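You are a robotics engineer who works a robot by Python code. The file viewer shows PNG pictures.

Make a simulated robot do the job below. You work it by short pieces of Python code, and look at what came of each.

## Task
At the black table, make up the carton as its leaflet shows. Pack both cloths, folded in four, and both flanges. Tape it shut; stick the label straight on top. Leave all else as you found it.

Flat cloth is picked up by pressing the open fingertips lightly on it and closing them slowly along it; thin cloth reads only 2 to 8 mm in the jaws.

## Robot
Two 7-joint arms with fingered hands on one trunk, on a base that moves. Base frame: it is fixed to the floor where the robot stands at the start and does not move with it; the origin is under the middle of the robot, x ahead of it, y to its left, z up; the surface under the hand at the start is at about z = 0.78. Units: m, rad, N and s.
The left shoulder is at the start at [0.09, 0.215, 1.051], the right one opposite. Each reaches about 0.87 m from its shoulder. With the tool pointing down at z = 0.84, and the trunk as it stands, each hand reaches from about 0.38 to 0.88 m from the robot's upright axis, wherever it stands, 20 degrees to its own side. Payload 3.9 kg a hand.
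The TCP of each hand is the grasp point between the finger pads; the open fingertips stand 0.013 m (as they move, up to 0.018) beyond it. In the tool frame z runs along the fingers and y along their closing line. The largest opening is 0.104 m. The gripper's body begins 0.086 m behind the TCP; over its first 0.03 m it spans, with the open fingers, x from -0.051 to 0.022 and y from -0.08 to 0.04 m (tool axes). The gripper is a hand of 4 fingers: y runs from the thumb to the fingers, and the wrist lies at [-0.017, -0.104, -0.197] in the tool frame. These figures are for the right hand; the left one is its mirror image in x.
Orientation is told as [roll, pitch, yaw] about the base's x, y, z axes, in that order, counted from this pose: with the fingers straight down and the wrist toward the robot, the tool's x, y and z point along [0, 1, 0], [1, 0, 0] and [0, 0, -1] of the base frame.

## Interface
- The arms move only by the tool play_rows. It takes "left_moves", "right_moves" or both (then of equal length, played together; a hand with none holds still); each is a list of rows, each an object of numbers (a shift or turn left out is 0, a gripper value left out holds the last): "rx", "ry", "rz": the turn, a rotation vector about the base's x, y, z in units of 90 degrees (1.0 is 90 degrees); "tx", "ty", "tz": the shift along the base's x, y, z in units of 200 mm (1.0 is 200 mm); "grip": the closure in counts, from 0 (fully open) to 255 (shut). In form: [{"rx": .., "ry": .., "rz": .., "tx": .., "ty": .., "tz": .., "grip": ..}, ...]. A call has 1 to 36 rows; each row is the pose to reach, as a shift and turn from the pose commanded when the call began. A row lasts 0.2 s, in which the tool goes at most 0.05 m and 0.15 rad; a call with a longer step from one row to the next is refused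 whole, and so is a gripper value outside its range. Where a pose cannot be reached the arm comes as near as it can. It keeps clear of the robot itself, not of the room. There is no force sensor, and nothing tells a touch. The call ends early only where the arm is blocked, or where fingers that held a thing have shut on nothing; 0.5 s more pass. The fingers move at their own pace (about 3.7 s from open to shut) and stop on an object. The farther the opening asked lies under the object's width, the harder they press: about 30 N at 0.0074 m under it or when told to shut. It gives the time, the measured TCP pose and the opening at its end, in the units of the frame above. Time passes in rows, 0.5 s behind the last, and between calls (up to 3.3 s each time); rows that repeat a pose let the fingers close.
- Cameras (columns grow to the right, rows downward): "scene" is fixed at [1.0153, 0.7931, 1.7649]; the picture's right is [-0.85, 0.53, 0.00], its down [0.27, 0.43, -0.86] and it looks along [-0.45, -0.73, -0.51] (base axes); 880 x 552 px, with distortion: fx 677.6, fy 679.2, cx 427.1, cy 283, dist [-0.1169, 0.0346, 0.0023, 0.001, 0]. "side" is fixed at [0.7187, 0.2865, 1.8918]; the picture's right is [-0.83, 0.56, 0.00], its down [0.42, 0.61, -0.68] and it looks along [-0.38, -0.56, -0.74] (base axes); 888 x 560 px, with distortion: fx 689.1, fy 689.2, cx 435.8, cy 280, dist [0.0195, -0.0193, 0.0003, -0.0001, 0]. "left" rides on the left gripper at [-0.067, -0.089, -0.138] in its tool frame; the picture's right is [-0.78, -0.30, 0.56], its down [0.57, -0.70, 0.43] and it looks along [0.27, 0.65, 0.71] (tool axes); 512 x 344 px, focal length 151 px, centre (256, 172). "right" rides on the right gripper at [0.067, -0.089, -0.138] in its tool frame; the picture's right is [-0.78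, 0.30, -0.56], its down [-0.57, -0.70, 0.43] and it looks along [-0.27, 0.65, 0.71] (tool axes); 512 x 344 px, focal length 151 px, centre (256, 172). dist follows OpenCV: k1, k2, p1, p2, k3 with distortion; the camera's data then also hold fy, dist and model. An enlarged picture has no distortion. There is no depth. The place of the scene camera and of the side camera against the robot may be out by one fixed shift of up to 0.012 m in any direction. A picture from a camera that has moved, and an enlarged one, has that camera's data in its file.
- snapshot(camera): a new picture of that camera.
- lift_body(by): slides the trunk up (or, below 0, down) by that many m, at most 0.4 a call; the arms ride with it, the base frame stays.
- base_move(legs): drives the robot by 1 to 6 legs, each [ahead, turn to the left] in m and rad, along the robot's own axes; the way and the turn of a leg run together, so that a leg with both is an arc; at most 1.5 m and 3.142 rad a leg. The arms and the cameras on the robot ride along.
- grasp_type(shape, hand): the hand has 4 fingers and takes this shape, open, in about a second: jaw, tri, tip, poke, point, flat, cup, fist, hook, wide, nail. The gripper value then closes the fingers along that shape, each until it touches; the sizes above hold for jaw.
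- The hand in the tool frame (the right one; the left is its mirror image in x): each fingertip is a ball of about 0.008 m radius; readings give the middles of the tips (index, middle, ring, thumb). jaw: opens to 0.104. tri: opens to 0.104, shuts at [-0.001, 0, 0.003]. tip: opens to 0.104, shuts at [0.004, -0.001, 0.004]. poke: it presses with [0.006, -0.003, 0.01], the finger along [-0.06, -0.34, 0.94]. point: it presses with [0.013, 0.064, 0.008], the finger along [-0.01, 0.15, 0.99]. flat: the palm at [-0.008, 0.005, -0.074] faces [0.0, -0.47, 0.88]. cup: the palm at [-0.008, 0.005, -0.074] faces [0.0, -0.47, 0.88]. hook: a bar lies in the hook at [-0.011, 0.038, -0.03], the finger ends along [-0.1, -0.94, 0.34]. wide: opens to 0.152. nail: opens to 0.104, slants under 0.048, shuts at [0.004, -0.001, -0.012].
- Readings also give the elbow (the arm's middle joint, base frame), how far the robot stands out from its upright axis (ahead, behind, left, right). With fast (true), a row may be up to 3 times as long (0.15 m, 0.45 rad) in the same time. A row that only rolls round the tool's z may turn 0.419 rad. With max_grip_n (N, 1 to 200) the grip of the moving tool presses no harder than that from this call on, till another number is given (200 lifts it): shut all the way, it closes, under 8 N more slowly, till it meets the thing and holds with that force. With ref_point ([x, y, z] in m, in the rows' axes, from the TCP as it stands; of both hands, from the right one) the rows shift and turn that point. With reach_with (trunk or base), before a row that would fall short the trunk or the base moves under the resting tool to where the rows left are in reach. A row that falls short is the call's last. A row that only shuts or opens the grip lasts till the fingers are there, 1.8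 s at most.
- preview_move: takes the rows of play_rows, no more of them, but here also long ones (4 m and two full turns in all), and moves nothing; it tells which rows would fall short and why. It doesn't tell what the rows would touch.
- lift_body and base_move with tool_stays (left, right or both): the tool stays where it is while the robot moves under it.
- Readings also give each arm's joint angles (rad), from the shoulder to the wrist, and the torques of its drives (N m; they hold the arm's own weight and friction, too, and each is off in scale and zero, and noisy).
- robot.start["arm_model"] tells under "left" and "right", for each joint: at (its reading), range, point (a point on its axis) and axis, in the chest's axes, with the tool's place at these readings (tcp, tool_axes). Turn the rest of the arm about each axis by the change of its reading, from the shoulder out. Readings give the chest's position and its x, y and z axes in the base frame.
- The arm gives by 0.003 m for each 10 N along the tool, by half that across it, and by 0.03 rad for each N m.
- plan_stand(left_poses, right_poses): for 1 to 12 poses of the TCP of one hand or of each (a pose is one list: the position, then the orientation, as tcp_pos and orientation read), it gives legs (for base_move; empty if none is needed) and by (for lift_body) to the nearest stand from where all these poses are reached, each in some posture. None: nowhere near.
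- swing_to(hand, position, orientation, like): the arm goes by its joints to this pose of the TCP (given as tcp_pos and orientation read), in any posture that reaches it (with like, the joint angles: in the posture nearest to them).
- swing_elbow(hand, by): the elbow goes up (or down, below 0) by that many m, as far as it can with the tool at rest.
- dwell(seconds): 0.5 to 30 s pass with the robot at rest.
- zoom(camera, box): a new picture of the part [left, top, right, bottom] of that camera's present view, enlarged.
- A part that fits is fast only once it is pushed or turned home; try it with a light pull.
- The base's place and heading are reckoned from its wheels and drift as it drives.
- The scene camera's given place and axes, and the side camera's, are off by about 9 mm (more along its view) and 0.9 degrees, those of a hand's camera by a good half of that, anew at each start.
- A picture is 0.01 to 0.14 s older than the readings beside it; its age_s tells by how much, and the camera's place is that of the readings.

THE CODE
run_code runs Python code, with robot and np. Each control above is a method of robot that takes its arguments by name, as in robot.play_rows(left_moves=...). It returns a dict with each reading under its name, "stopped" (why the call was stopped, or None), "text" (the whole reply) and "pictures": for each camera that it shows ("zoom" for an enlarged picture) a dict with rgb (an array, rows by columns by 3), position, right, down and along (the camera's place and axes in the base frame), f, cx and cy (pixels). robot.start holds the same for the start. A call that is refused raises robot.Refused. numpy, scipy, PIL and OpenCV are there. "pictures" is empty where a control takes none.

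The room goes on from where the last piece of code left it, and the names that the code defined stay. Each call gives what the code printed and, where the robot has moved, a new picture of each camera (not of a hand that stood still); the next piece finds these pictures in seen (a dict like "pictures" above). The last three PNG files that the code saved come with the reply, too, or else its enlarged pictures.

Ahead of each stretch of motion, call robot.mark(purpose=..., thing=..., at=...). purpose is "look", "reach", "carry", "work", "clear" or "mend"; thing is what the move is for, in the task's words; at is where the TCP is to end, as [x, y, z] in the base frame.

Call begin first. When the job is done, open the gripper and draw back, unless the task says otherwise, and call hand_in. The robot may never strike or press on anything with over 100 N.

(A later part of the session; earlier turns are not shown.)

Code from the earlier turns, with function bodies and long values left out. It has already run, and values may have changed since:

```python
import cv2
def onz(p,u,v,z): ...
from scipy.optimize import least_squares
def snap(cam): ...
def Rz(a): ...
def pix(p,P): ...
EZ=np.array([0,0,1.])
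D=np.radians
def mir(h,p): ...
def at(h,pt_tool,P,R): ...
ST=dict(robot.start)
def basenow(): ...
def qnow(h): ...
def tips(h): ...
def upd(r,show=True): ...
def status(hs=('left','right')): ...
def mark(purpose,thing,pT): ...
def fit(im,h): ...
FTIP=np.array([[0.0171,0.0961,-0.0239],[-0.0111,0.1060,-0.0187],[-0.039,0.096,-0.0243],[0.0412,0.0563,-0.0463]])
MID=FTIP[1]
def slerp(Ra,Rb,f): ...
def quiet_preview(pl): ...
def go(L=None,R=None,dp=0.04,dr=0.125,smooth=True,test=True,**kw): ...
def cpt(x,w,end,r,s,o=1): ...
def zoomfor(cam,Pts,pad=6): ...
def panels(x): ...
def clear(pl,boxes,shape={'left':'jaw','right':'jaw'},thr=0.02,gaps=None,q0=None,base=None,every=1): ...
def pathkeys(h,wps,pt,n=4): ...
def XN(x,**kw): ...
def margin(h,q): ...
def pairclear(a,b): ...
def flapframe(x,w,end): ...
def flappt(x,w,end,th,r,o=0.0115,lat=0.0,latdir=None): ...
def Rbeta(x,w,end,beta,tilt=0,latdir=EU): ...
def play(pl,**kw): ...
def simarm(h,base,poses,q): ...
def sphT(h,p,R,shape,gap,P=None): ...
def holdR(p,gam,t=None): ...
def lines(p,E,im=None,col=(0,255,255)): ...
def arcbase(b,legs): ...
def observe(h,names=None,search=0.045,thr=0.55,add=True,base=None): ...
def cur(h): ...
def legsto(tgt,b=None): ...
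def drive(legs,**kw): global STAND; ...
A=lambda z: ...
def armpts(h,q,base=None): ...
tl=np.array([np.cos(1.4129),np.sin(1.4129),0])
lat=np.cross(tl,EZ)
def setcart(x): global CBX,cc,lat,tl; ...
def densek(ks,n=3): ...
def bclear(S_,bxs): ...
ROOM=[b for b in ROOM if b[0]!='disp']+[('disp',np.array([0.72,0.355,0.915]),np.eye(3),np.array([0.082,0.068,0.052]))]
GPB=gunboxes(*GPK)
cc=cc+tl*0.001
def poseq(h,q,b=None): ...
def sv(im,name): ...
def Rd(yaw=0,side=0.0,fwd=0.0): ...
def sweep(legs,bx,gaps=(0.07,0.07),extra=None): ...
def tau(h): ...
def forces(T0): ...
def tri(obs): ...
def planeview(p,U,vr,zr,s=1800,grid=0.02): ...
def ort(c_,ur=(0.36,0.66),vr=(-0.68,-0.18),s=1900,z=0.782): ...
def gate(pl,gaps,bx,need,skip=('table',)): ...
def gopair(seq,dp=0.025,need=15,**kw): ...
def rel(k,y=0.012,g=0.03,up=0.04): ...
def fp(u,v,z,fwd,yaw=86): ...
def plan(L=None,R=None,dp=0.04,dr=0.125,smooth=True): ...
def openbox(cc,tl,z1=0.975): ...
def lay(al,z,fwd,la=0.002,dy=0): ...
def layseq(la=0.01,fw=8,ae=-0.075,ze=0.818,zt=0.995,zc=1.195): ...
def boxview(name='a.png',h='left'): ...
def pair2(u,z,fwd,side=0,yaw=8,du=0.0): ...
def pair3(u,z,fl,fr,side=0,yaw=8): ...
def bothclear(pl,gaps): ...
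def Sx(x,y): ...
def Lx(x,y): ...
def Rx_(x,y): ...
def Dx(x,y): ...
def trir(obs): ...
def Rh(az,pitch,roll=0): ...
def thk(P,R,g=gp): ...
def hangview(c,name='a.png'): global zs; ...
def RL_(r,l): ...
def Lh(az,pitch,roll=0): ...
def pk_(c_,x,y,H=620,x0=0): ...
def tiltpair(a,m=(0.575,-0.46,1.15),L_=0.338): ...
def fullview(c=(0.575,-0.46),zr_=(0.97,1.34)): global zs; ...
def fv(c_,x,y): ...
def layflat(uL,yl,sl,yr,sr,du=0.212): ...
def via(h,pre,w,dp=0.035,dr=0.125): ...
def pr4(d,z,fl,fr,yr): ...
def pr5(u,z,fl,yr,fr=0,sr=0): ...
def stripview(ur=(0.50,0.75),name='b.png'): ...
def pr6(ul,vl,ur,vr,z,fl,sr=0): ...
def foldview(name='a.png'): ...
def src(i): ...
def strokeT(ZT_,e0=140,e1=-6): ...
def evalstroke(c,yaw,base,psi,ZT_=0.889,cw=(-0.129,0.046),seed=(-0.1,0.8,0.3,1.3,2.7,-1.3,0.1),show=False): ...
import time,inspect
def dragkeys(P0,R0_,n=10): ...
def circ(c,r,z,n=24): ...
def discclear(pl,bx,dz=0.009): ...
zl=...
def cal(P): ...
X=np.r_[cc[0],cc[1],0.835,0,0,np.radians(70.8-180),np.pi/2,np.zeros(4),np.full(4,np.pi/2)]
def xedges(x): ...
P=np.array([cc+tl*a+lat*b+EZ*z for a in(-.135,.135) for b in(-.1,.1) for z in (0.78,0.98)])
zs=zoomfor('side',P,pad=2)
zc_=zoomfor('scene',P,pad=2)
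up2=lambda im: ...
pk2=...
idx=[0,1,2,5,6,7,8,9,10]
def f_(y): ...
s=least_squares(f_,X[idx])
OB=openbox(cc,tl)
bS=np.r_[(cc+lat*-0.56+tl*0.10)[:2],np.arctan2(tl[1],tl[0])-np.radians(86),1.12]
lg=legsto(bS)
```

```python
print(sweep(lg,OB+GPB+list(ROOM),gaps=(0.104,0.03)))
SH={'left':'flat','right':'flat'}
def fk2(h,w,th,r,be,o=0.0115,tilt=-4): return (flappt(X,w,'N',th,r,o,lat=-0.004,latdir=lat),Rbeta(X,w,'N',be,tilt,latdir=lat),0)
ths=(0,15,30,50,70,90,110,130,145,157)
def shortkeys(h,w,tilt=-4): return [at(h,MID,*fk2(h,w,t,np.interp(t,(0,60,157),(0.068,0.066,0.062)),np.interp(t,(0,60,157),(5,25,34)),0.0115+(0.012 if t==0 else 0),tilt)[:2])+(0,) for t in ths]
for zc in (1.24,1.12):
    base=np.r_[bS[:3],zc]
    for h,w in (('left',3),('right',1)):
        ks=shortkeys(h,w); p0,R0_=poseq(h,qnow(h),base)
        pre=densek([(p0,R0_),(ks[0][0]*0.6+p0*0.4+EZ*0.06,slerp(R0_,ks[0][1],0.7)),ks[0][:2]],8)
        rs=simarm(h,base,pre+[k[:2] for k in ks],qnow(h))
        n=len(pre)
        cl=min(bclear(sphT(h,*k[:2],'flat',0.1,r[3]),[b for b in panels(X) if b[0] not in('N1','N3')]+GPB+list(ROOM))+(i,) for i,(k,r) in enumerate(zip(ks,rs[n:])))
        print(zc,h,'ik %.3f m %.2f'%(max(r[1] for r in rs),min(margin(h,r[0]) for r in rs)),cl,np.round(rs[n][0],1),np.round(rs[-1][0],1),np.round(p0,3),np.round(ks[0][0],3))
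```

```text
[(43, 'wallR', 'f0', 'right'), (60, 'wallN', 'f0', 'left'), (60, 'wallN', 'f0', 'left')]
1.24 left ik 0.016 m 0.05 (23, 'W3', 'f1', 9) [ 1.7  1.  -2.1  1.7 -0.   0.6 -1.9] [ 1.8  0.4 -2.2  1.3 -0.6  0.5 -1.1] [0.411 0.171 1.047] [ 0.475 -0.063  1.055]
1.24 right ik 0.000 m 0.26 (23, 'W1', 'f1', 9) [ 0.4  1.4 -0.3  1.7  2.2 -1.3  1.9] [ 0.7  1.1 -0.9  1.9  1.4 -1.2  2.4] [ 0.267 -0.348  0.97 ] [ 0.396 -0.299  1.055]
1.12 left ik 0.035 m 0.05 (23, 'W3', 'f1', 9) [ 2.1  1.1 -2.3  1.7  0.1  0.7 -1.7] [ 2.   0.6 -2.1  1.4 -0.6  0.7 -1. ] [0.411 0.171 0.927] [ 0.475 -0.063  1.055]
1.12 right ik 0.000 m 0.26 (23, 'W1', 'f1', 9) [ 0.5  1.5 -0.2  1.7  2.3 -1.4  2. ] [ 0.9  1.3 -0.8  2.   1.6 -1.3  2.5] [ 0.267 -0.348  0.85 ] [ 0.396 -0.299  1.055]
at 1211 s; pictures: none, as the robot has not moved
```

```python
yc=np.degrees(np.arctan2(tl[1],tl[0]))
def Rpd(h,fwd,dy=0,side=0): return Rd((yc-180+dy) if h=='left' else (yc-dy),side if h=='left' else -side,fwd)
def shortkeys(h,w,ths=(0,15,30,50,70,90,110,130,145,157),dy=0,f1=-46):
    out=[]
    for t in ths:
        R=Rpd(h,np.interp(t,(0,90,157),(-18,-30,f1)),dy)
        Pq=flappt(X,w,'N',t,np.interp(t,(0,60,157),(0.068,0.066,0.063)),0.0115+(0.012 if t==0 else 0),lat=0.0,latdir=lat)
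        out.append(at(h,MID,Pq,R)+(0,))
    return out
ths=(0,15,30,50,70,90,110,130,145,157)
for zc in (1.24,1.18):
  for dy in (0,15):
    base=np.r_[bS[:3],zc]; SS={}
    for h,w in (('left',3),('right',1)):
        ks=shortkeys(h,w,dy=dy); p0,R0_=poseq(h,qnow(h),base)
        pre=densek([(p0,R0_),(ks[0][0]*0.6+p0*0.4+EZ*0.04,slerp(R0_,ks[0][1],0.7)),ks[0][:2]],8)
        rs=simarm(h,base,pre+[k[:2] for k in ks],qnow(h)); n=len(pre)
        SS[h]=[sphT(h,*k[:2],'flat',0.1,r[3]) for k,r in zip(ks,rs[n:])]
        cl=min(bclear(s_,[b for b in panels(X) if b[0] not in('N1','N3')]+GPB+list(ROOM))+(i,) for i,s_ in enumerate(SS[h]))
        own=[bclear(s_,[b for b in panels(XN(X,**{'N%d'%w:t})) if b[0]=='N%d'%w])[::2] for s_,t in zip(SS[h],ths)]
        print(zc,dy,h,'ik %.3f m %.2f'%(max(r[1] for r in rs),min(margin(h,r[0]) for r in rs)),cl,np.round(rs[n][0],1),np.round(rs[-1][0],1),own[1::2])
    print(min(pairclear(a,b) for a,b in zip(SS['left'],SS['right'])))
```

```text
1.24 0 left ik 0.000 m 0.36 (11, 'W3', 'th', 9) [ 1.2  1.  -1.2  1.7  1.7 -1.2 -0.7] [ 1.4  0.5 -1.5  1.4  1.4 -1.4 -0.4] [(0, 'f1'), (0, 'f1'), (0, 'f1'), (0, 'f1'), (0, 'f1')]
1.24 0 right ik 0.000 m 0.26 (14, 'W1', 'th', 9) [ 0.6  1.4 -0.6  1.7  1.8 -1.4 -1.1] [ 0.9  1.1 -1.1  1.8  1.2 -1.5 -0.6] [(0, 'f1'), (0, 'f1'), (0, 'f1'), (0, 'f1'), (0, 'f1')]
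(np.float64(0.08366246860105112), 'arm', 'arm')
1.24 15 left ik 0.000 m 0.36 (12, 'W3', 'f2', 9) [ 1.2  1.1 -1.2  1.9  1.6 -1.1 -0.3] [ 1.4  0.5 -1.5  1.4  1.4 -1.4 -0.1] [(0, 'f1'), (0, 'f1'), (0, 'f1'), (0, 'f1'), (-4, 'f2')]
1.24 15 right ik 0.000 m 0.26 (11, 'W1', 'f2', 9) [ 0.5  1.5 -0.5  1.9  1.7 -1.3 -0.8] [ 0.8  1.1 -1.1  1.8  1.2 -1.5 -0.4] [(0, 'f1'), (0, 'f1'), (0, 'f1'), (0, 'f1'), (-5, 'f2')]
(np.float64(0.08511477418273944), 'arm', 'arm')
1.18 0 left ik 0.000 m 0.36 (11, 'W3', 'th', 9) [ 1.3  1.  -1.2  1.8  1.8 -1.3 -0.7] [ 1.5  0.5 -1.5  1.5  1.5 -1.5 -0.4] [(0, 'f1'), (0, 'f1'), (0, 'f1'), (0, 'f1'), (0, 'f1')]
1.18 0 right ik 0.000 m 0.26 (14, 'W1', 'th', 9) [ 0.7  1.4 -0.6  1.7  1.8 -1.5 -1.1] [ 1.   1.2 -1.1  1.9  1.3 -1.6 -0.6] [(0, 'f1'), (0, 'f1'), (0, 'f1'), (0, 'f1'), (0, 'f1')]
(np.float64(0.08502108364587471), 'arm', 'arm')
1.18 15 left ik 0.000 m 0.36 (12, 'W3', 'f2', 9) [ 1.3  1.1 -1.2  1.9  1.7 -1.2 -0.3] [ 1.5  0.5 -1.5  1.5  1.5 -1.5 -0.1] [(0, 'f1'), (0, 'f1'), (0, 'f1'), (0, 'f1'), (-4, 'f2')]
1.18 15 right ik 0.000 m 0.26 (11, 'W1', 'f2', 9) [ 0.5  1.6 -0.5  1.9  1.8 -1.3 -0.8] [ 0.9  1.2 -1.1  1.9  1.3 -1.6 -0.4] [(0, 'f1'), (0, 'f1'), (0, 'f1'), (0, 'f1'), (-5, 'f2')]
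(np.float64(0.08677700579694017), 'arm', 'arm')
at 1211 s; pictures: none, as the robot has not moved
```

```python
b0=basenow(); bS=np.r_[bS[:3],b0[3]]
def carryto(k,bfrom,bto):
    Rr=Rz(bto[2]-bfrom[2]); return (np.r_[bto[:2],0]+Rr@(k[0]-np.r_[bfrom[:2],0]),Rr@k[1],0)
rdy={}
for h,w,sg in (('left',3,1),('right',1,-1)):
    k=shortkeys(h,w)[0]; rdy[h]=carryto((k[0]+tl*sg*0.0-lat*0.05+EZ*0.085,k[1]),bS,b0); print(h,np.round(rdy[h][0],3))
pl=plan(L=[rdy['left']],R=[rdy['right']],dp=0.04)
ok=gate(pl,0.104,OB+GPB+list(ROOM),20); print(bothclear(pl,{'left':.104,'right':.104}))
qq={h:simarm(h,b0,[k[:2] for k in pl[h]],qnow(h))[-1][0] for h in pl}
b=b0; out=[]
for d,a in lg:
    for w_ in np.linspace(0.1,1,10):
        bb=arcbase(b,[(d*w_,a*w_)])
        for h in qq: out.append(bclear(sphT(h,*poseq(h,qq[h],bb),'flat',0.1,armpts(h,qq[h],bb)),OB+GPB+list(ROOM))+(h,))
    b=arcbase(b,[(d,a)])
print(sorted(out)[:3])
if ok and min(out)[0]>30:
    mark('reach','carton: short top flaps',shortkeys('right',1)[0][0])
    play(pl)
    for h in SH: upd(robot.grasp_type(shape='flat',hand=h))
    drive(lg); status()
```

```text
left [ 0.527 -0.233  1.05 ]
right [ 0.535 -0.75   1.05 ]
left n 8 ik 0.000 m 0.37 (47, 'wallF', 'f0', 6) [ 1.3  1.2 -1.1  2.   1.8 -1.3 -0.6]
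right n 8 ik 0.000 m 0.28 (128, 'white', 'th', 0) [ 0.5  1.6 -0.4  1.9  2.  -1.4 -1.1]
(355, 'f1', 'f1', 7)
[(53, 'wallR', 'f1', 'left'), (55, 'wallL', 'f1', 'left'), (55, 'wallR', 'f1', 'right')]
base [-0.056  0.093 -0.285  1.239]
t 1224.7 base [-0.056  0.093 -0.285  1.239]
left tcp [0.4637 0.0705 1.0518] err [0. 0. 0.] mm [0. 0. 0.] gap 0.0 q [ 1.35  1.19 -1.18  2.    1.85 -1.28 -0.57] tau [15.76, 3.47, 8.97, 1.27, -0.71, 0.69, -0.25]
right tcp [ 0.2876 -0.4156  1.0513] err [0. 0. 0.] mm [0. 0. 0.] gap 0.0 q [ 0.46  1.61 -0.34  1.9   1.95 -1.48 -1.04] tau [10.96, 11.31, 10.53, -0.58, -0.25, 0.22, 0.01]
at 1225 s; pictures: scene, right, left, side
```

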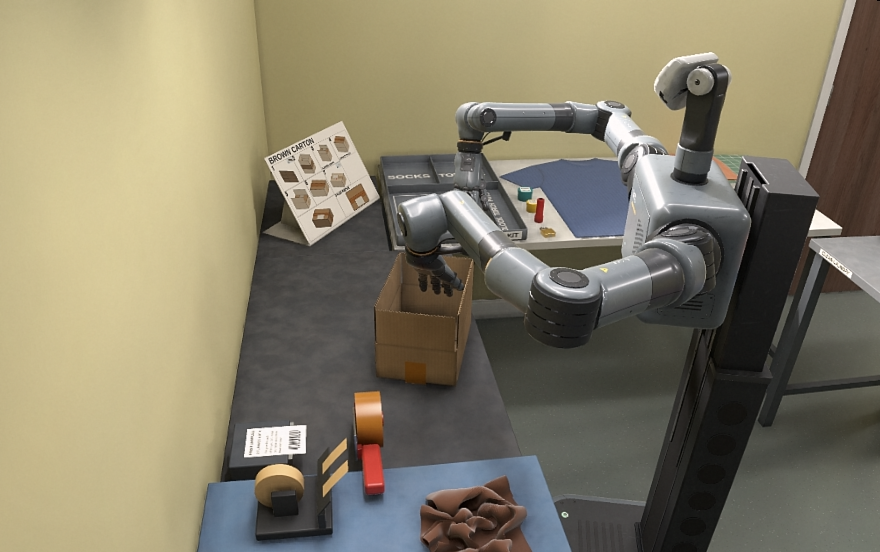

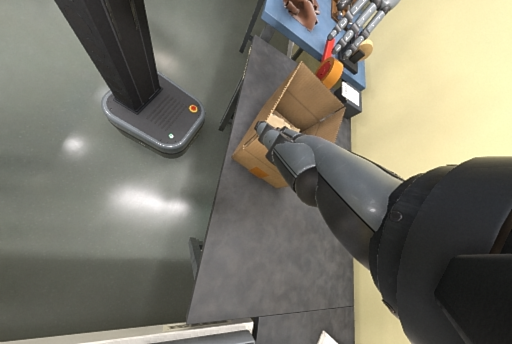

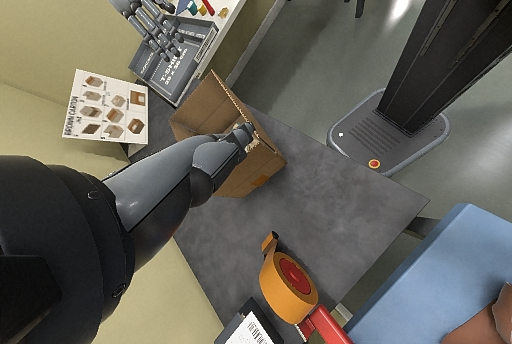

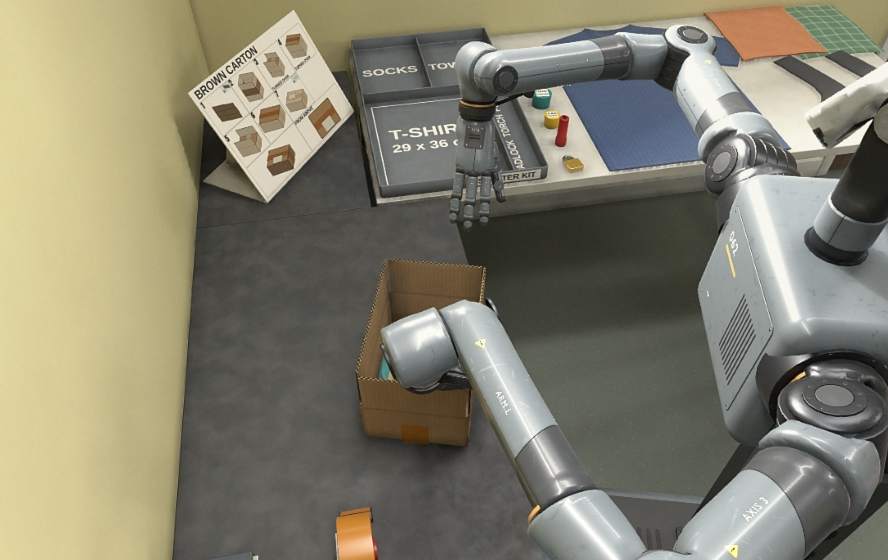

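```python
P=np.array([cc+tl*a+lat*b+EZ*z for a in(-.135,.135) for b in(-.1,.1) for z in (0.78,0.98)])
zl=zoomfor('left',P,pad=2); zr=zoomfor('right',P,pad=2)
sv(np.hstack([up2(lines(zl,xedges(X))),up2(lines(zr,xedges(X)))]),'a.png')
def tipview(h,cam):
    T_=tips(h); z=zoomfor(cam,np.vstack([T_+0.02,T_-0.02]),pad=3); im=np.ascontiguousarray(A(z).copy())
    u,v=pix(z,T_)
    for i in range(4): cv2.circle(im,(int(u[i]),int(v[i])),int(0.008*z['f']/((T_[i]-z['position'])@z['along'])),(0,255,255),1,cv2.LINE_AA)
    return im
sv(np.hstack([fit(tipview('right','side'),500),fit(tipview('left','scene'),500)]),'b.png')
observe('left',add=False); observe('right',add=False)
```

```text
left LA 0.99 (-5,0) | LB 0.97 (-5,-1) | LC 0.96 (-3,-0) | LD 0.98 (-4,0) | TA 0.97 (2,-0) | TB 0.71 (2,-1) x | TC 0.21 (1,-5) x
right lab 0.79 (1,2)
at 1225 s; pictures: a.png, b.png
```

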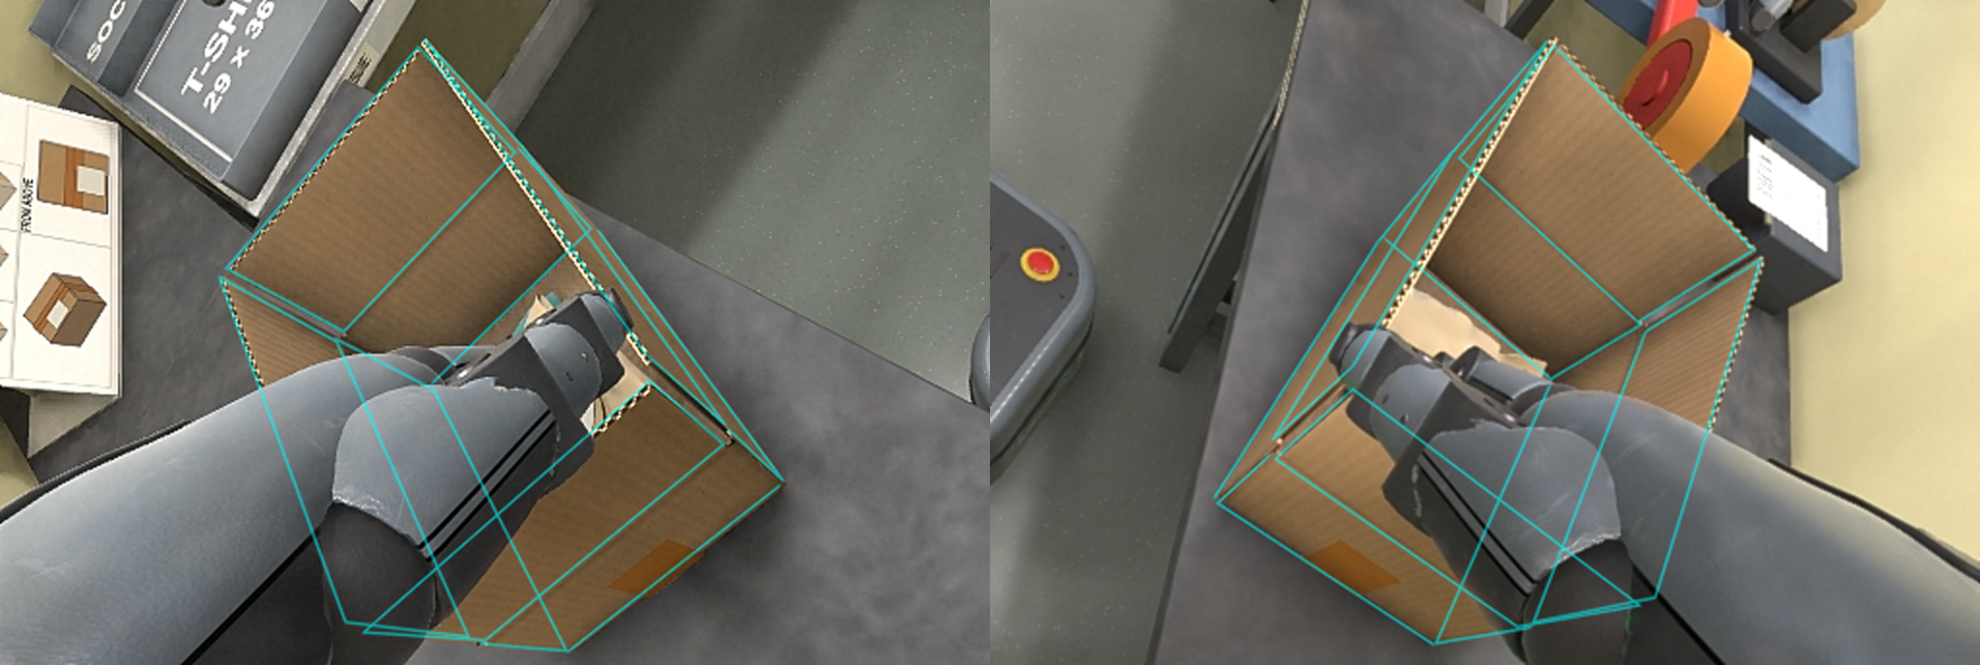

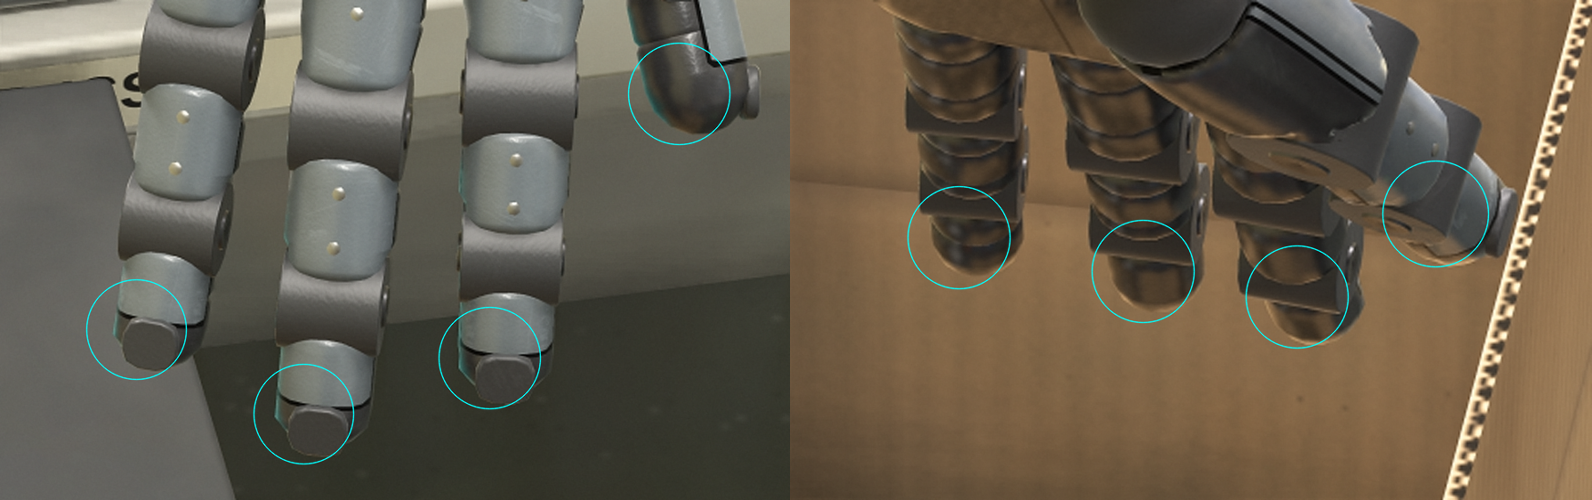

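```python
ths=(0,15,30,50,70,90,110,130)
KS={};KF={}
for h,w in (('left',3),('right',1)):
    KF[h]=shortkeys(h,w,ths); k=KF[h][0]; p0=cur(h)[0]; sg=1 if h=='left' else -1
    KS[h]=pathkeys(h,[(np.r_[(k[0]*0.8+p0*0.2+tl*sg*0.012)[:2],k[0][2]+0.04],k[1],0),k],np.zeros(3))
pl=plan(L=KS['left'],R=KS['right'],dp=0.035)
clear(pl,panels(X)+list(ROOM)+GPB,shape=SH,thr=0.008)
t=quiet_preview(plan(L=KS['left']+KF['left'][1:],R=KS['right']+KF['right'][1:],dp=0.03)).split('\n')[0]; print(t)
if t.startswith('every'):
    play(pl); T0={h:tau(h) for h in SH}
    mark('work','carton: fold the short top flaps in',KF['right'][-1][0])
    go(L=KF['left'][1:],R=KF['right'][1:],dp=0.018); forces(T0)
    P=np.array([cc+tl*a+lat*b+EZ*z for a in(-.135,.135) for b in(-.1,.1) for z in (0.78,0.98)])
    Xv=XN(X,N1=130,N3=130)
    sv(np.hstack([fit(lines(zoomfor(c_,P,pad=2),xedges(Xv)),620) for c_ in ('side','scene')]),'a.png')
    sv(np.hstack([up2(A(snap(h))) for h in SH]),'b.png')
```

```text
left rows 5 ikerr 0.0000 qend [ 1.24  1.05 -1.26  1.81  1.71 -1.18 -0.65] elbow [0.3555 0.3976 1.2409] wrist [0.5288 0.082  1.1323]
right rows 5 ikerr 0.0000 qend [ 0.62  1.32 -0.59  1.7   1.72 -1.44 -1.11] elbow [-0.0038 -0.428   1.1992] wrist [ 0.3525 -0.4479  1.1323]
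every row is in reach
left F [ 0.4  3.5 -0. ] err [-0.6 -0.4  1. ] z 0.9039 gap 0.0000
right F [-0.  -1.2  0.8] err [0.5 2.2 2.6] z 0.9056 gap 0.0000
at 1228 s; pictures: scene, right, left, side, a.png, b.png
```

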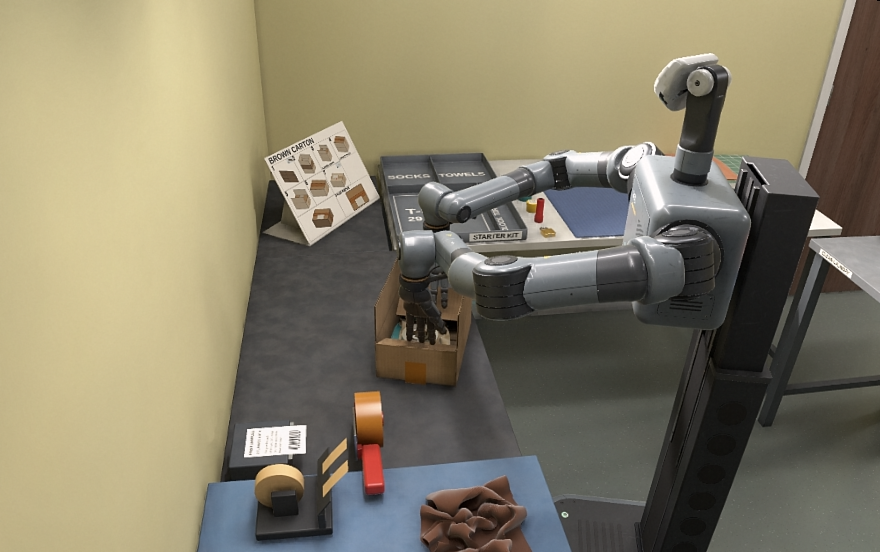

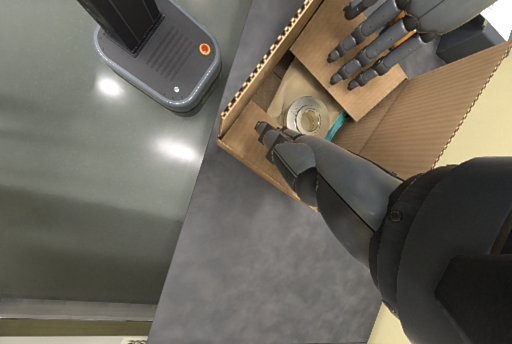

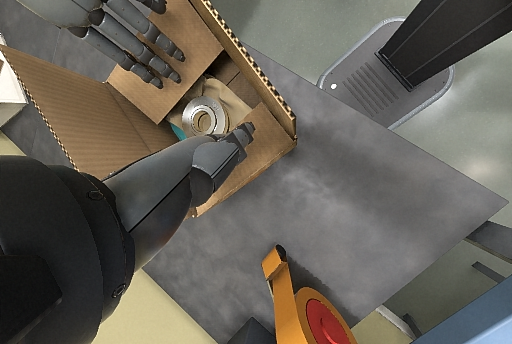

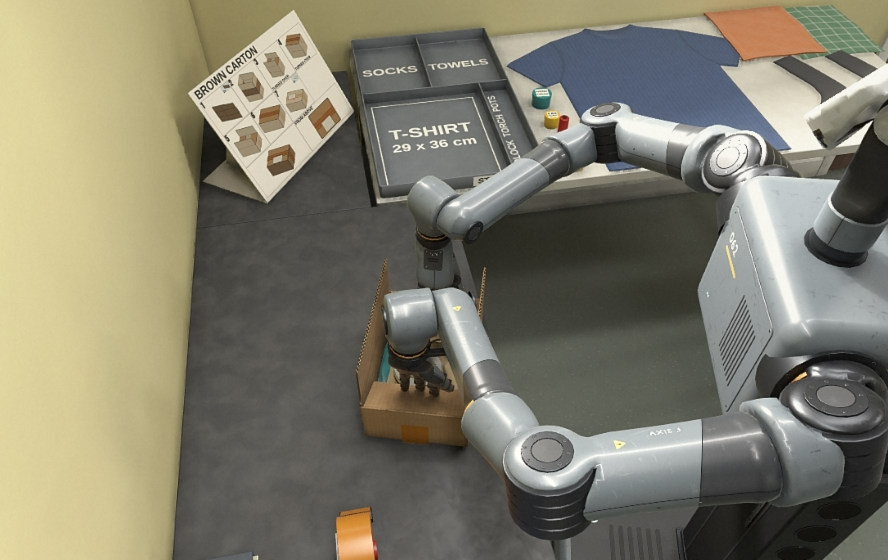

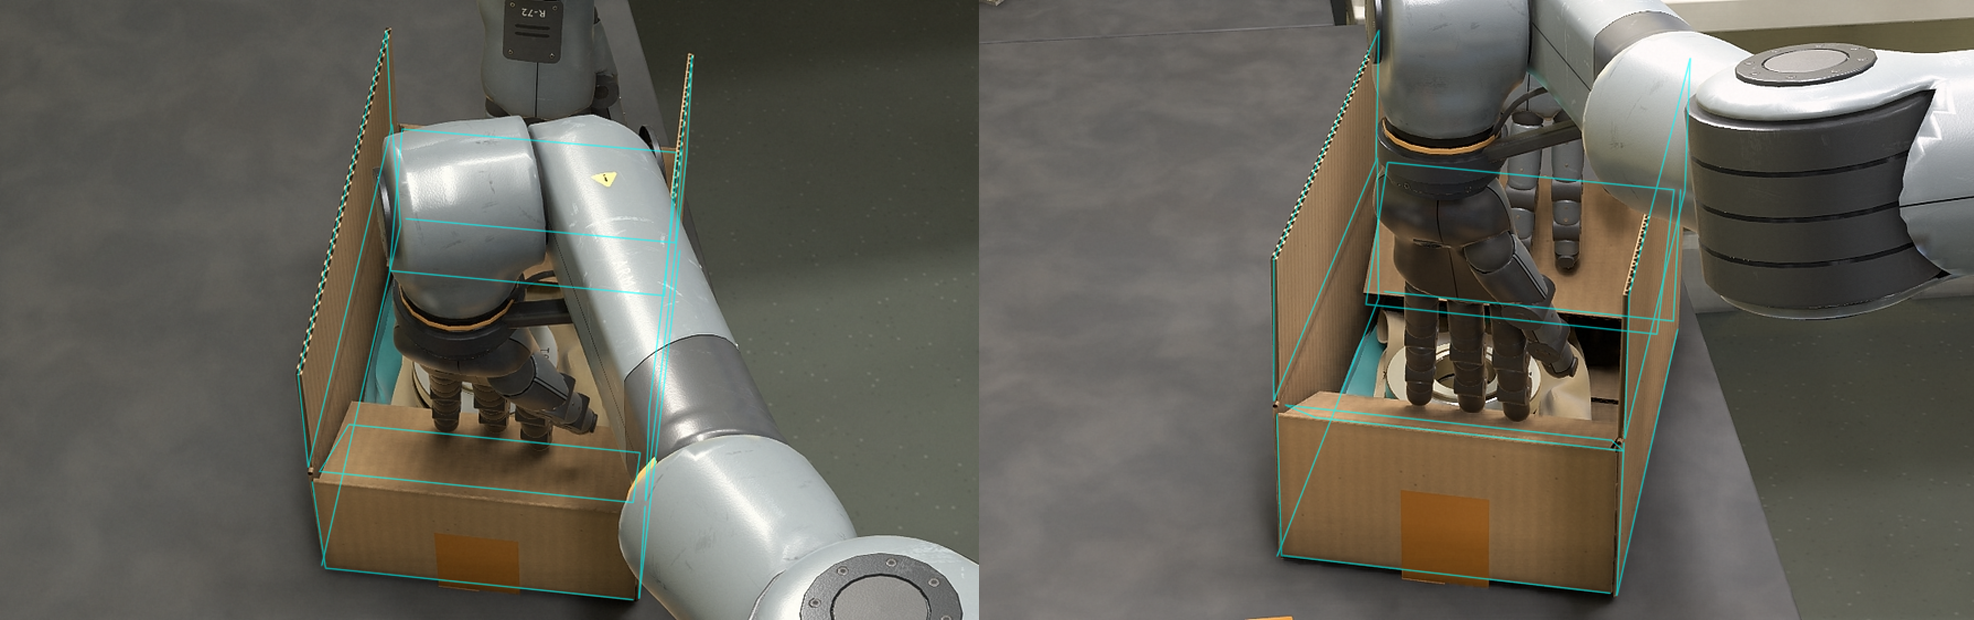

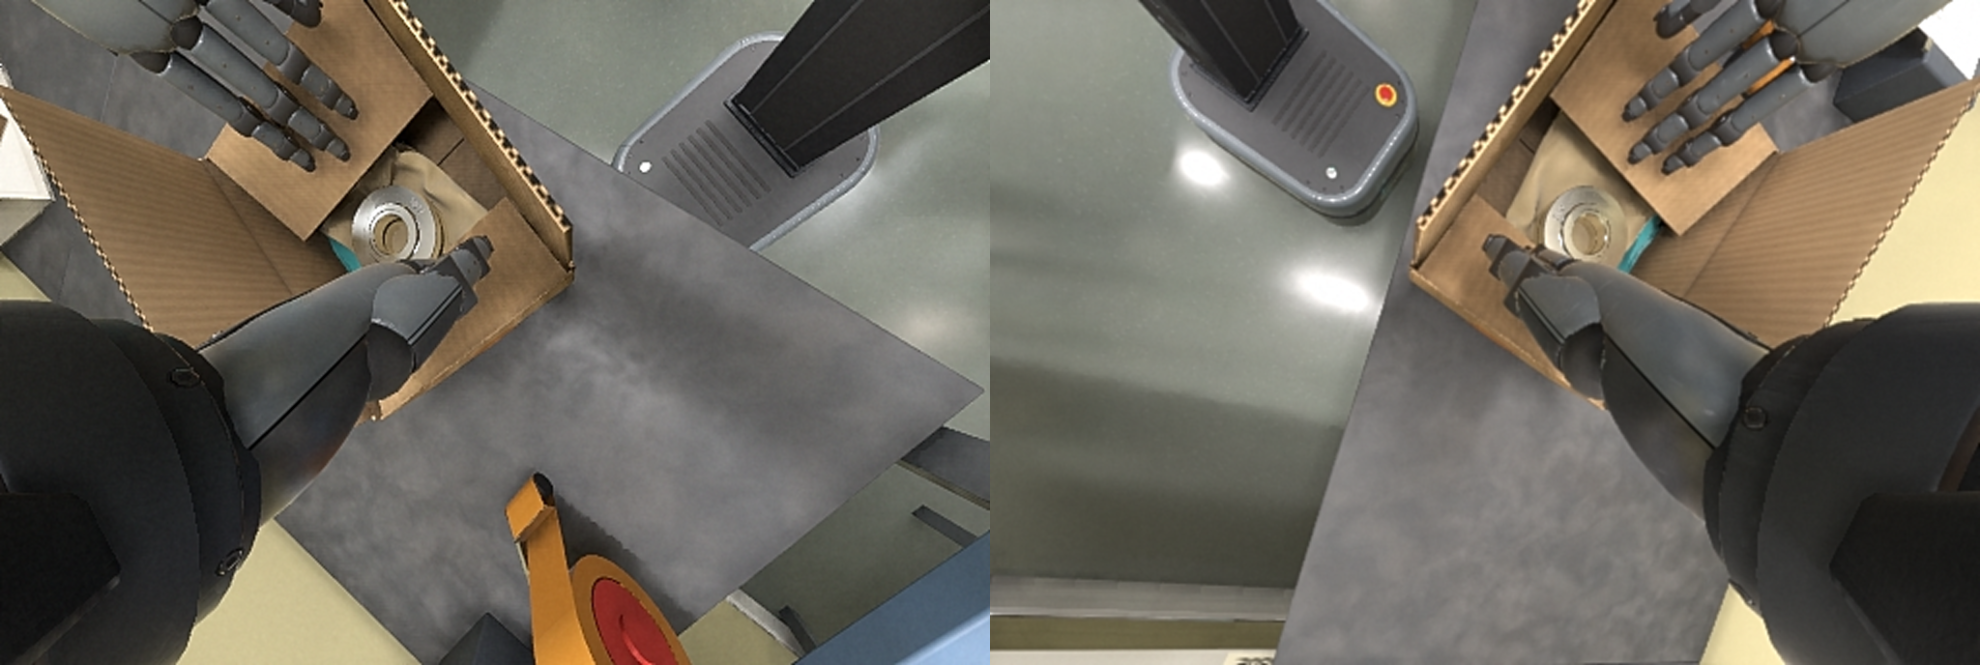

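```python
def shortkeys2(h,w,ths):
    out=[]
    for t in ths:
        R=Rpd(h,np.interp(t,(0,90,163),(-18,-30,-50)))
        out.append(at(h,MID,flappt(X,w,'N',t,np.interp(t,(0,60,157),(0.068,0.066,0.063)),0.0115,lat=0.0,latdir=lat),R)+(0,))
    return out
KF={'left':shortkeys2('left',3,(141,152,162)),'right':shortkeys2('right',1,(140,150,158))}
clear(KF,[b for b in panels(X) if b[0] not in('N1','N3')],shape=SH,thr=0.012)
go(L=KF['left'],R=KF['right'],dp=0.012); forces(T0)
Xv=XN(X,N1=154,N3=155)
P2=np.array([cc+tl*a+lat*b+EZ*z for a in(-.135,.135) for b in(-.1,.1) for z in (0.8,0.89)])
sv(np.hstack([fit(lines(zoomfor(c_,P2,pad=2),xedges(Xv)),620) for c_ in ('side','scene')]),'a.png')
sv(np.hstack([up2(lines(zoomfor(h,P2,pad=2),xedges(Xv)[6:9]+xedges(Xv)[18:21])) for h in SH]),'b.png')
```

```text
left rows 3 ikerr 0.0000 qend [ 1.41  0.47 -1.59  1.45  1.44 -1.43 -0.32] elbow [0.375  0.2289 1.2167] wrist [ 0.4763 -0.0783  1.0476]
right rows 3 ikerr 0.0000 qend [ 0.84  1.03 -1.06  1.78  1.12 -1.58 -0.64] elbow [ 0.0799 -0.3934  1.1568] wrist [ 0.4047 -0.2879  1.0496]
2 l.th-W3 10
left F [2.9 7.  1.6] err [-0.6 -0.7  0.9] z 0.8953 gap 0.0959
right F [-2.5 -5.7  4.2] err [0.5 4.  1.1] z 0.8962 gap 0.0000
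at 1231 s; pictures: scene, right, left, side, a.png, b.png
```

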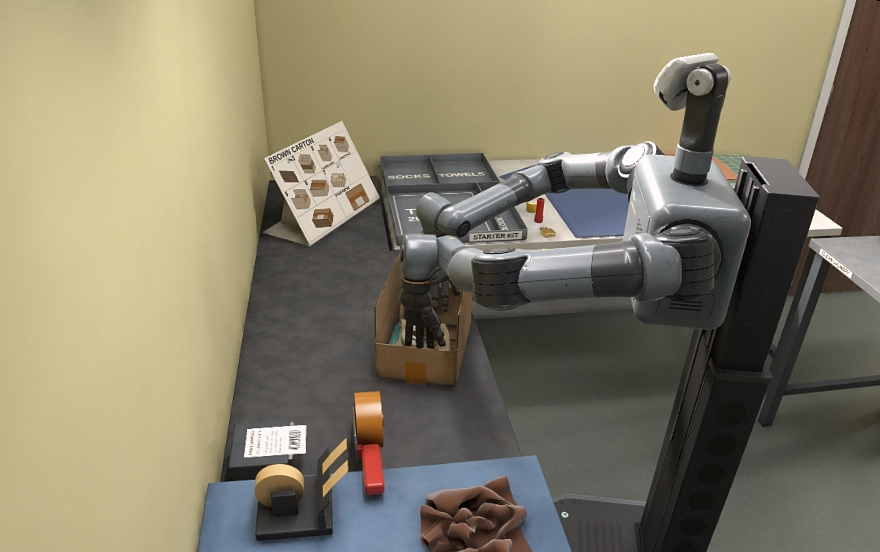

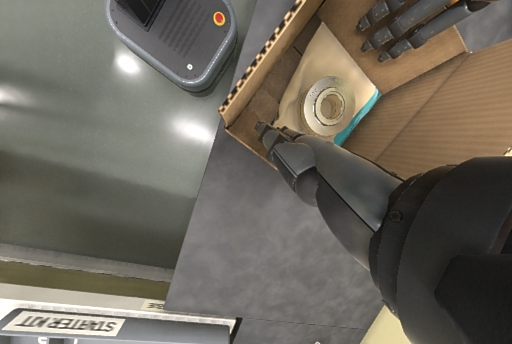

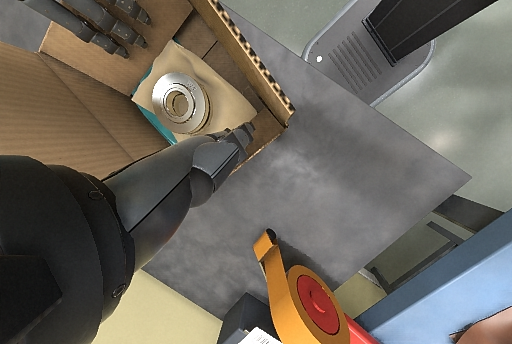

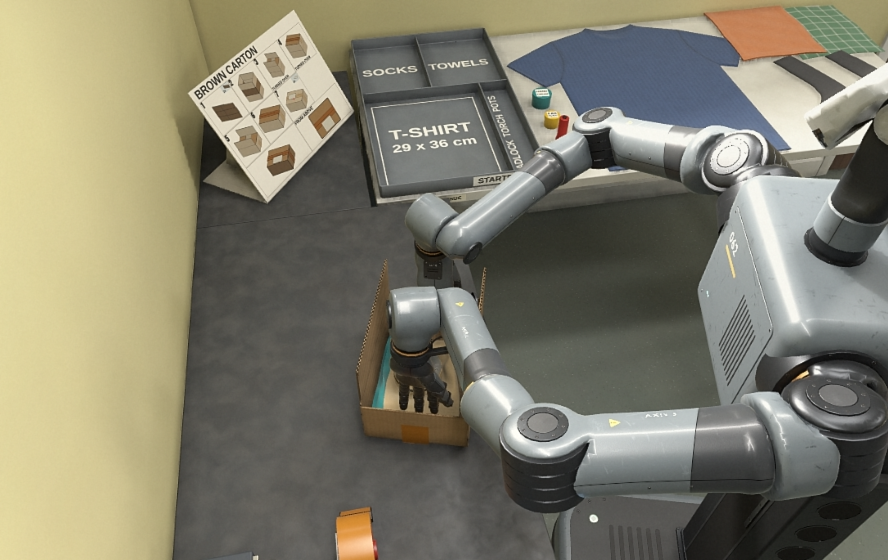

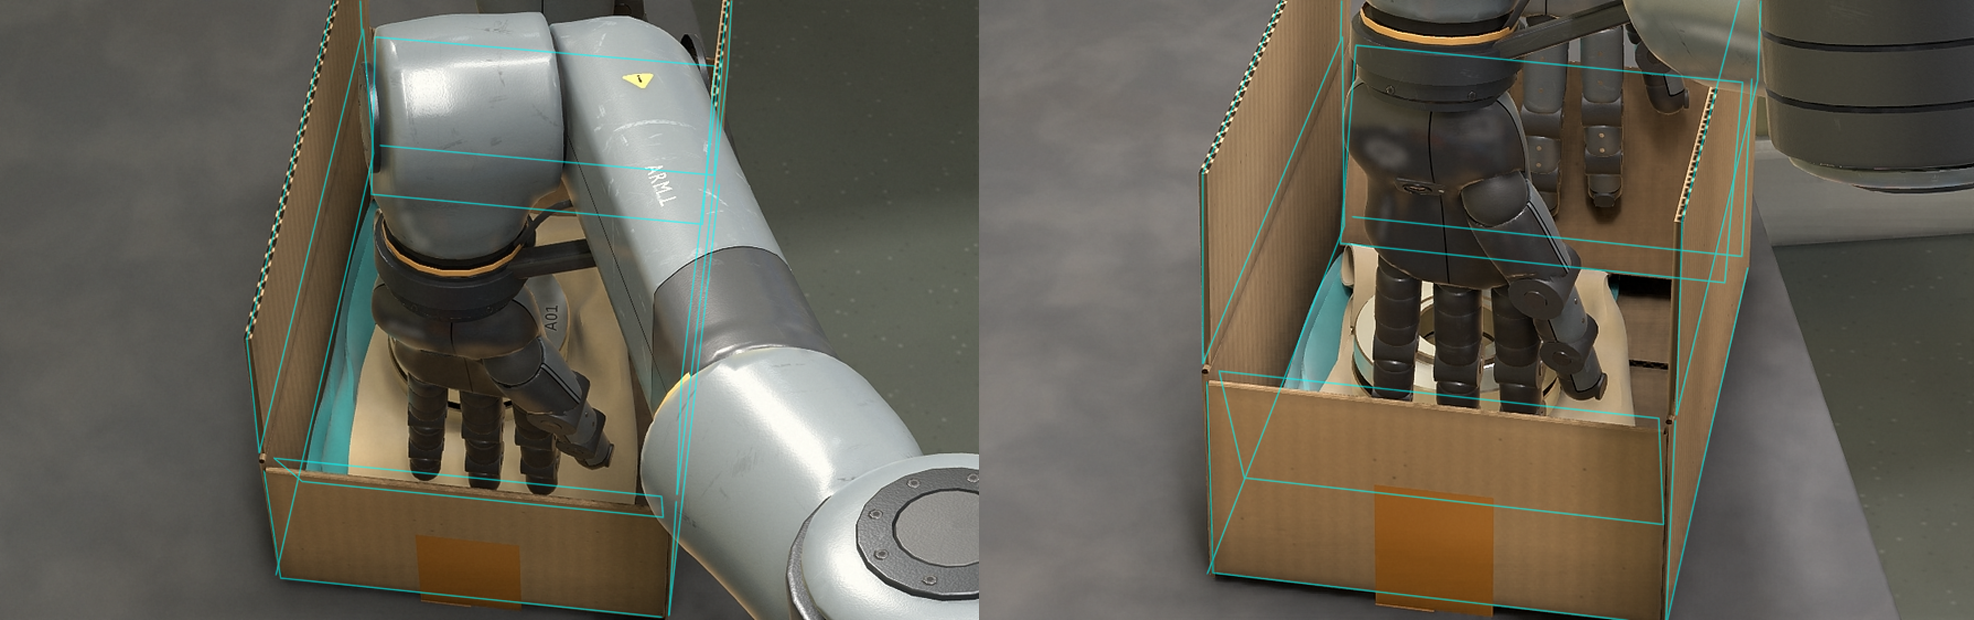

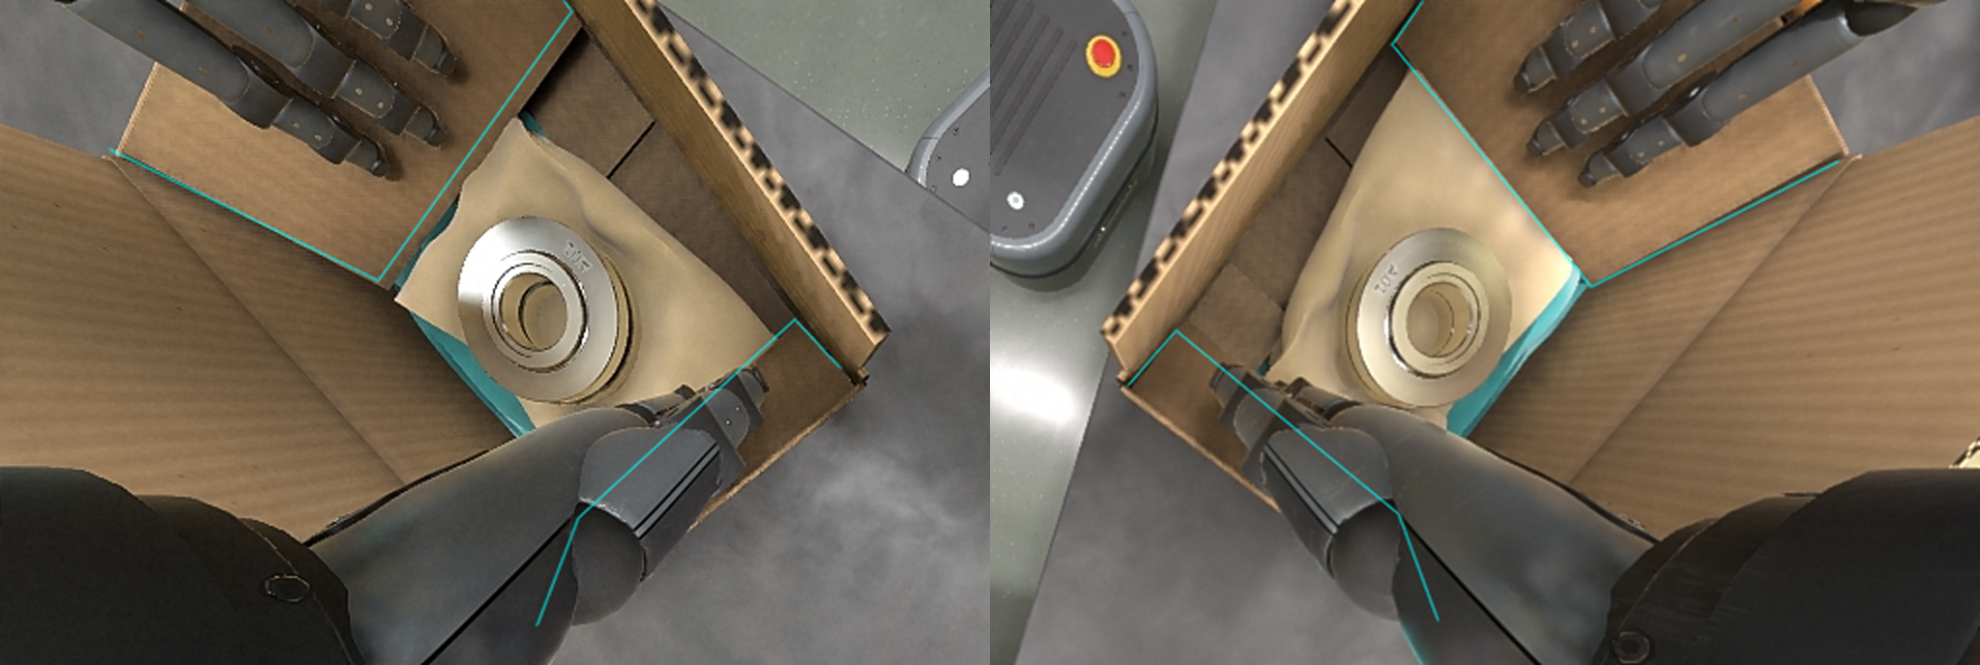

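```python
X0=X.copy()
def ffold(h,w,th,rmid,R,gap=0.0,along=0.0):
    H,nin,up,d=flapframe(X,w,'N'); t=D(th); f=up*np.cos(t)+nin*np.sin(t); n=-nin*np.cos(t)+up*np.sin(t)
    Tp=mir(h,FTIP[:3])@R.T; mdl=Tp[1]
    return (H+tl*along+f*rmid+n*(0.0032+0.008+gap+((mdl-Tp)@n).max())-mdl,R,0)
thl=(0,12,25,40,55,70,82,90); rm=(0.06,0.057,0.053,0.048,0.044,0.043,0.044,0.046)
RL_,RR_=Rpd('left',-36),Rpd('right',-40)
KL={'left':[ffold('left',0,t,r,RL_,0.012 if t==0 else 0,0.04) for t,r in zip(thl,rm)],'right':[ffold('right',2,t,r,RR_,0.012 if t==0 else 0,-0.04) for t,r in zip(thl,rm)]}
KS={}
for h,w in (('left',3),('right',1)):
    back=shortkeys2(h,w,(145,125,100,78)); a=KL[h][0]; p1=back[-1][0]
    KS[h]=(back,[(np.r_[(p1*0.85+a[0]*0.15)[:2],1.03],slerp(back[-1][1],a[1],0.4),0),(np.r_[(p1*0.12+a[0]*0.88)[:2],a[0][2]+0.06],a[1],0),a])
pl=plan(L=KS['left'][0]+KS['left'][1],R=KS['right'][0]+KS['right'][1],dp=0.03)
clear(pl,[b for b in panels(X) if b[0] not in('N1','N3')]+list(ROOM),shape=SH,thr=0.011)
qq={h:simarm(h,basenow(),[x[:2] for x in pl[h]],qnow(h))[-1][0] for h in pl}
clear(KL,lambda i:panels(XN(X,N0=thl[i],N2=thl[i],N1=90,N3=90)),shape=SH,q0=qq,thr=0.004)
print(quiet_preview(plan(L=KS['left'][0]+KS['left'][1]+KL['left'][1:],R=KS['right'][0]+KS['right'][1]+KL['right'][1:],dp=0.03)).split('\n')[0])
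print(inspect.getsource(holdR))
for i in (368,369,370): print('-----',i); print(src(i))
```

```text
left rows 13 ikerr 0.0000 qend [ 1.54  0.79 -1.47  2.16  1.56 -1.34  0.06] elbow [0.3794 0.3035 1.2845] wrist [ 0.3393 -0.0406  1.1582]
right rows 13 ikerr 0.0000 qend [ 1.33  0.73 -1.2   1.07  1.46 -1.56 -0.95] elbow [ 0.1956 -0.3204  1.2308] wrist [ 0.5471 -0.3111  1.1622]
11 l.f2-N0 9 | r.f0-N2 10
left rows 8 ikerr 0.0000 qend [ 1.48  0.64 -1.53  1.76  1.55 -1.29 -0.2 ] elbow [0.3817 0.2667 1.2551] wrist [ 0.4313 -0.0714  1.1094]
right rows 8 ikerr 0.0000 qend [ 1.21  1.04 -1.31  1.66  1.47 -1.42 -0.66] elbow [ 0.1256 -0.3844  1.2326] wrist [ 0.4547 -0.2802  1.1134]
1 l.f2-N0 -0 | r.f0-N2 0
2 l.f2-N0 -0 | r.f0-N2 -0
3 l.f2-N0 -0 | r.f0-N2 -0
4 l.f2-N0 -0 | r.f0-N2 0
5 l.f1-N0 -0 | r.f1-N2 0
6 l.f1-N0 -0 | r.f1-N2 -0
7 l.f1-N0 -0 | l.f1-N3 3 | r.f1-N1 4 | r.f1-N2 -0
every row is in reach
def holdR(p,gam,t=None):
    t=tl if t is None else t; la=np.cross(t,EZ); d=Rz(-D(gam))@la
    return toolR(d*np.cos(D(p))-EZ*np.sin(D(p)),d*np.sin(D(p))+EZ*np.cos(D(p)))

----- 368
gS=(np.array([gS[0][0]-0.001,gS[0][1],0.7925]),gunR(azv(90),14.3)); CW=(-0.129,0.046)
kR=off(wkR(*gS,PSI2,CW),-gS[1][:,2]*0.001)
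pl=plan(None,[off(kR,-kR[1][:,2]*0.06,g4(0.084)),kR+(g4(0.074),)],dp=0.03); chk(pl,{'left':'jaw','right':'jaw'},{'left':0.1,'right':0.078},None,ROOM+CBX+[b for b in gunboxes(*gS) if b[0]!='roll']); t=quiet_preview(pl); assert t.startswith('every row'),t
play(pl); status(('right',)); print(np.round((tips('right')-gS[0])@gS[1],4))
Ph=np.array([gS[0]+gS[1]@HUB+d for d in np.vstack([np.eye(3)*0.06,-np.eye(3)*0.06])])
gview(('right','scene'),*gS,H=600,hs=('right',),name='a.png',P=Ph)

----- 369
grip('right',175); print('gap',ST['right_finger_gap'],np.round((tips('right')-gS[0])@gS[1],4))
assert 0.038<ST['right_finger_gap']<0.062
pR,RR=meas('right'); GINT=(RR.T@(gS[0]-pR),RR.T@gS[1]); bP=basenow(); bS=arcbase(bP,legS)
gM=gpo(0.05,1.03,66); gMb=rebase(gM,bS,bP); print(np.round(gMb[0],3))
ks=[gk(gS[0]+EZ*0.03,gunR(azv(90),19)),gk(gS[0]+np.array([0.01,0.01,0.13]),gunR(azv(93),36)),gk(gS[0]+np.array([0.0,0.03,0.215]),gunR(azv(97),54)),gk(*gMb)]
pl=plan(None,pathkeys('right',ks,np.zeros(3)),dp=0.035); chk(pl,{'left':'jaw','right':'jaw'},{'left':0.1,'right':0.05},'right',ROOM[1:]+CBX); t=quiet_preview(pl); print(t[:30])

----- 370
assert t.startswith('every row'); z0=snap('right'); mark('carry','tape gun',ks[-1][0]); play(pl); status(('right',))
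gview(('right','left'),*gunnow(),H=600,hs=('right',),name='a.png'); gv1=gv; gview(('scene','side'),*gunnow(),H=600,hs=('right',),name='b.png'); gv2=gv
at 1231 s; pictures: scene, side
```

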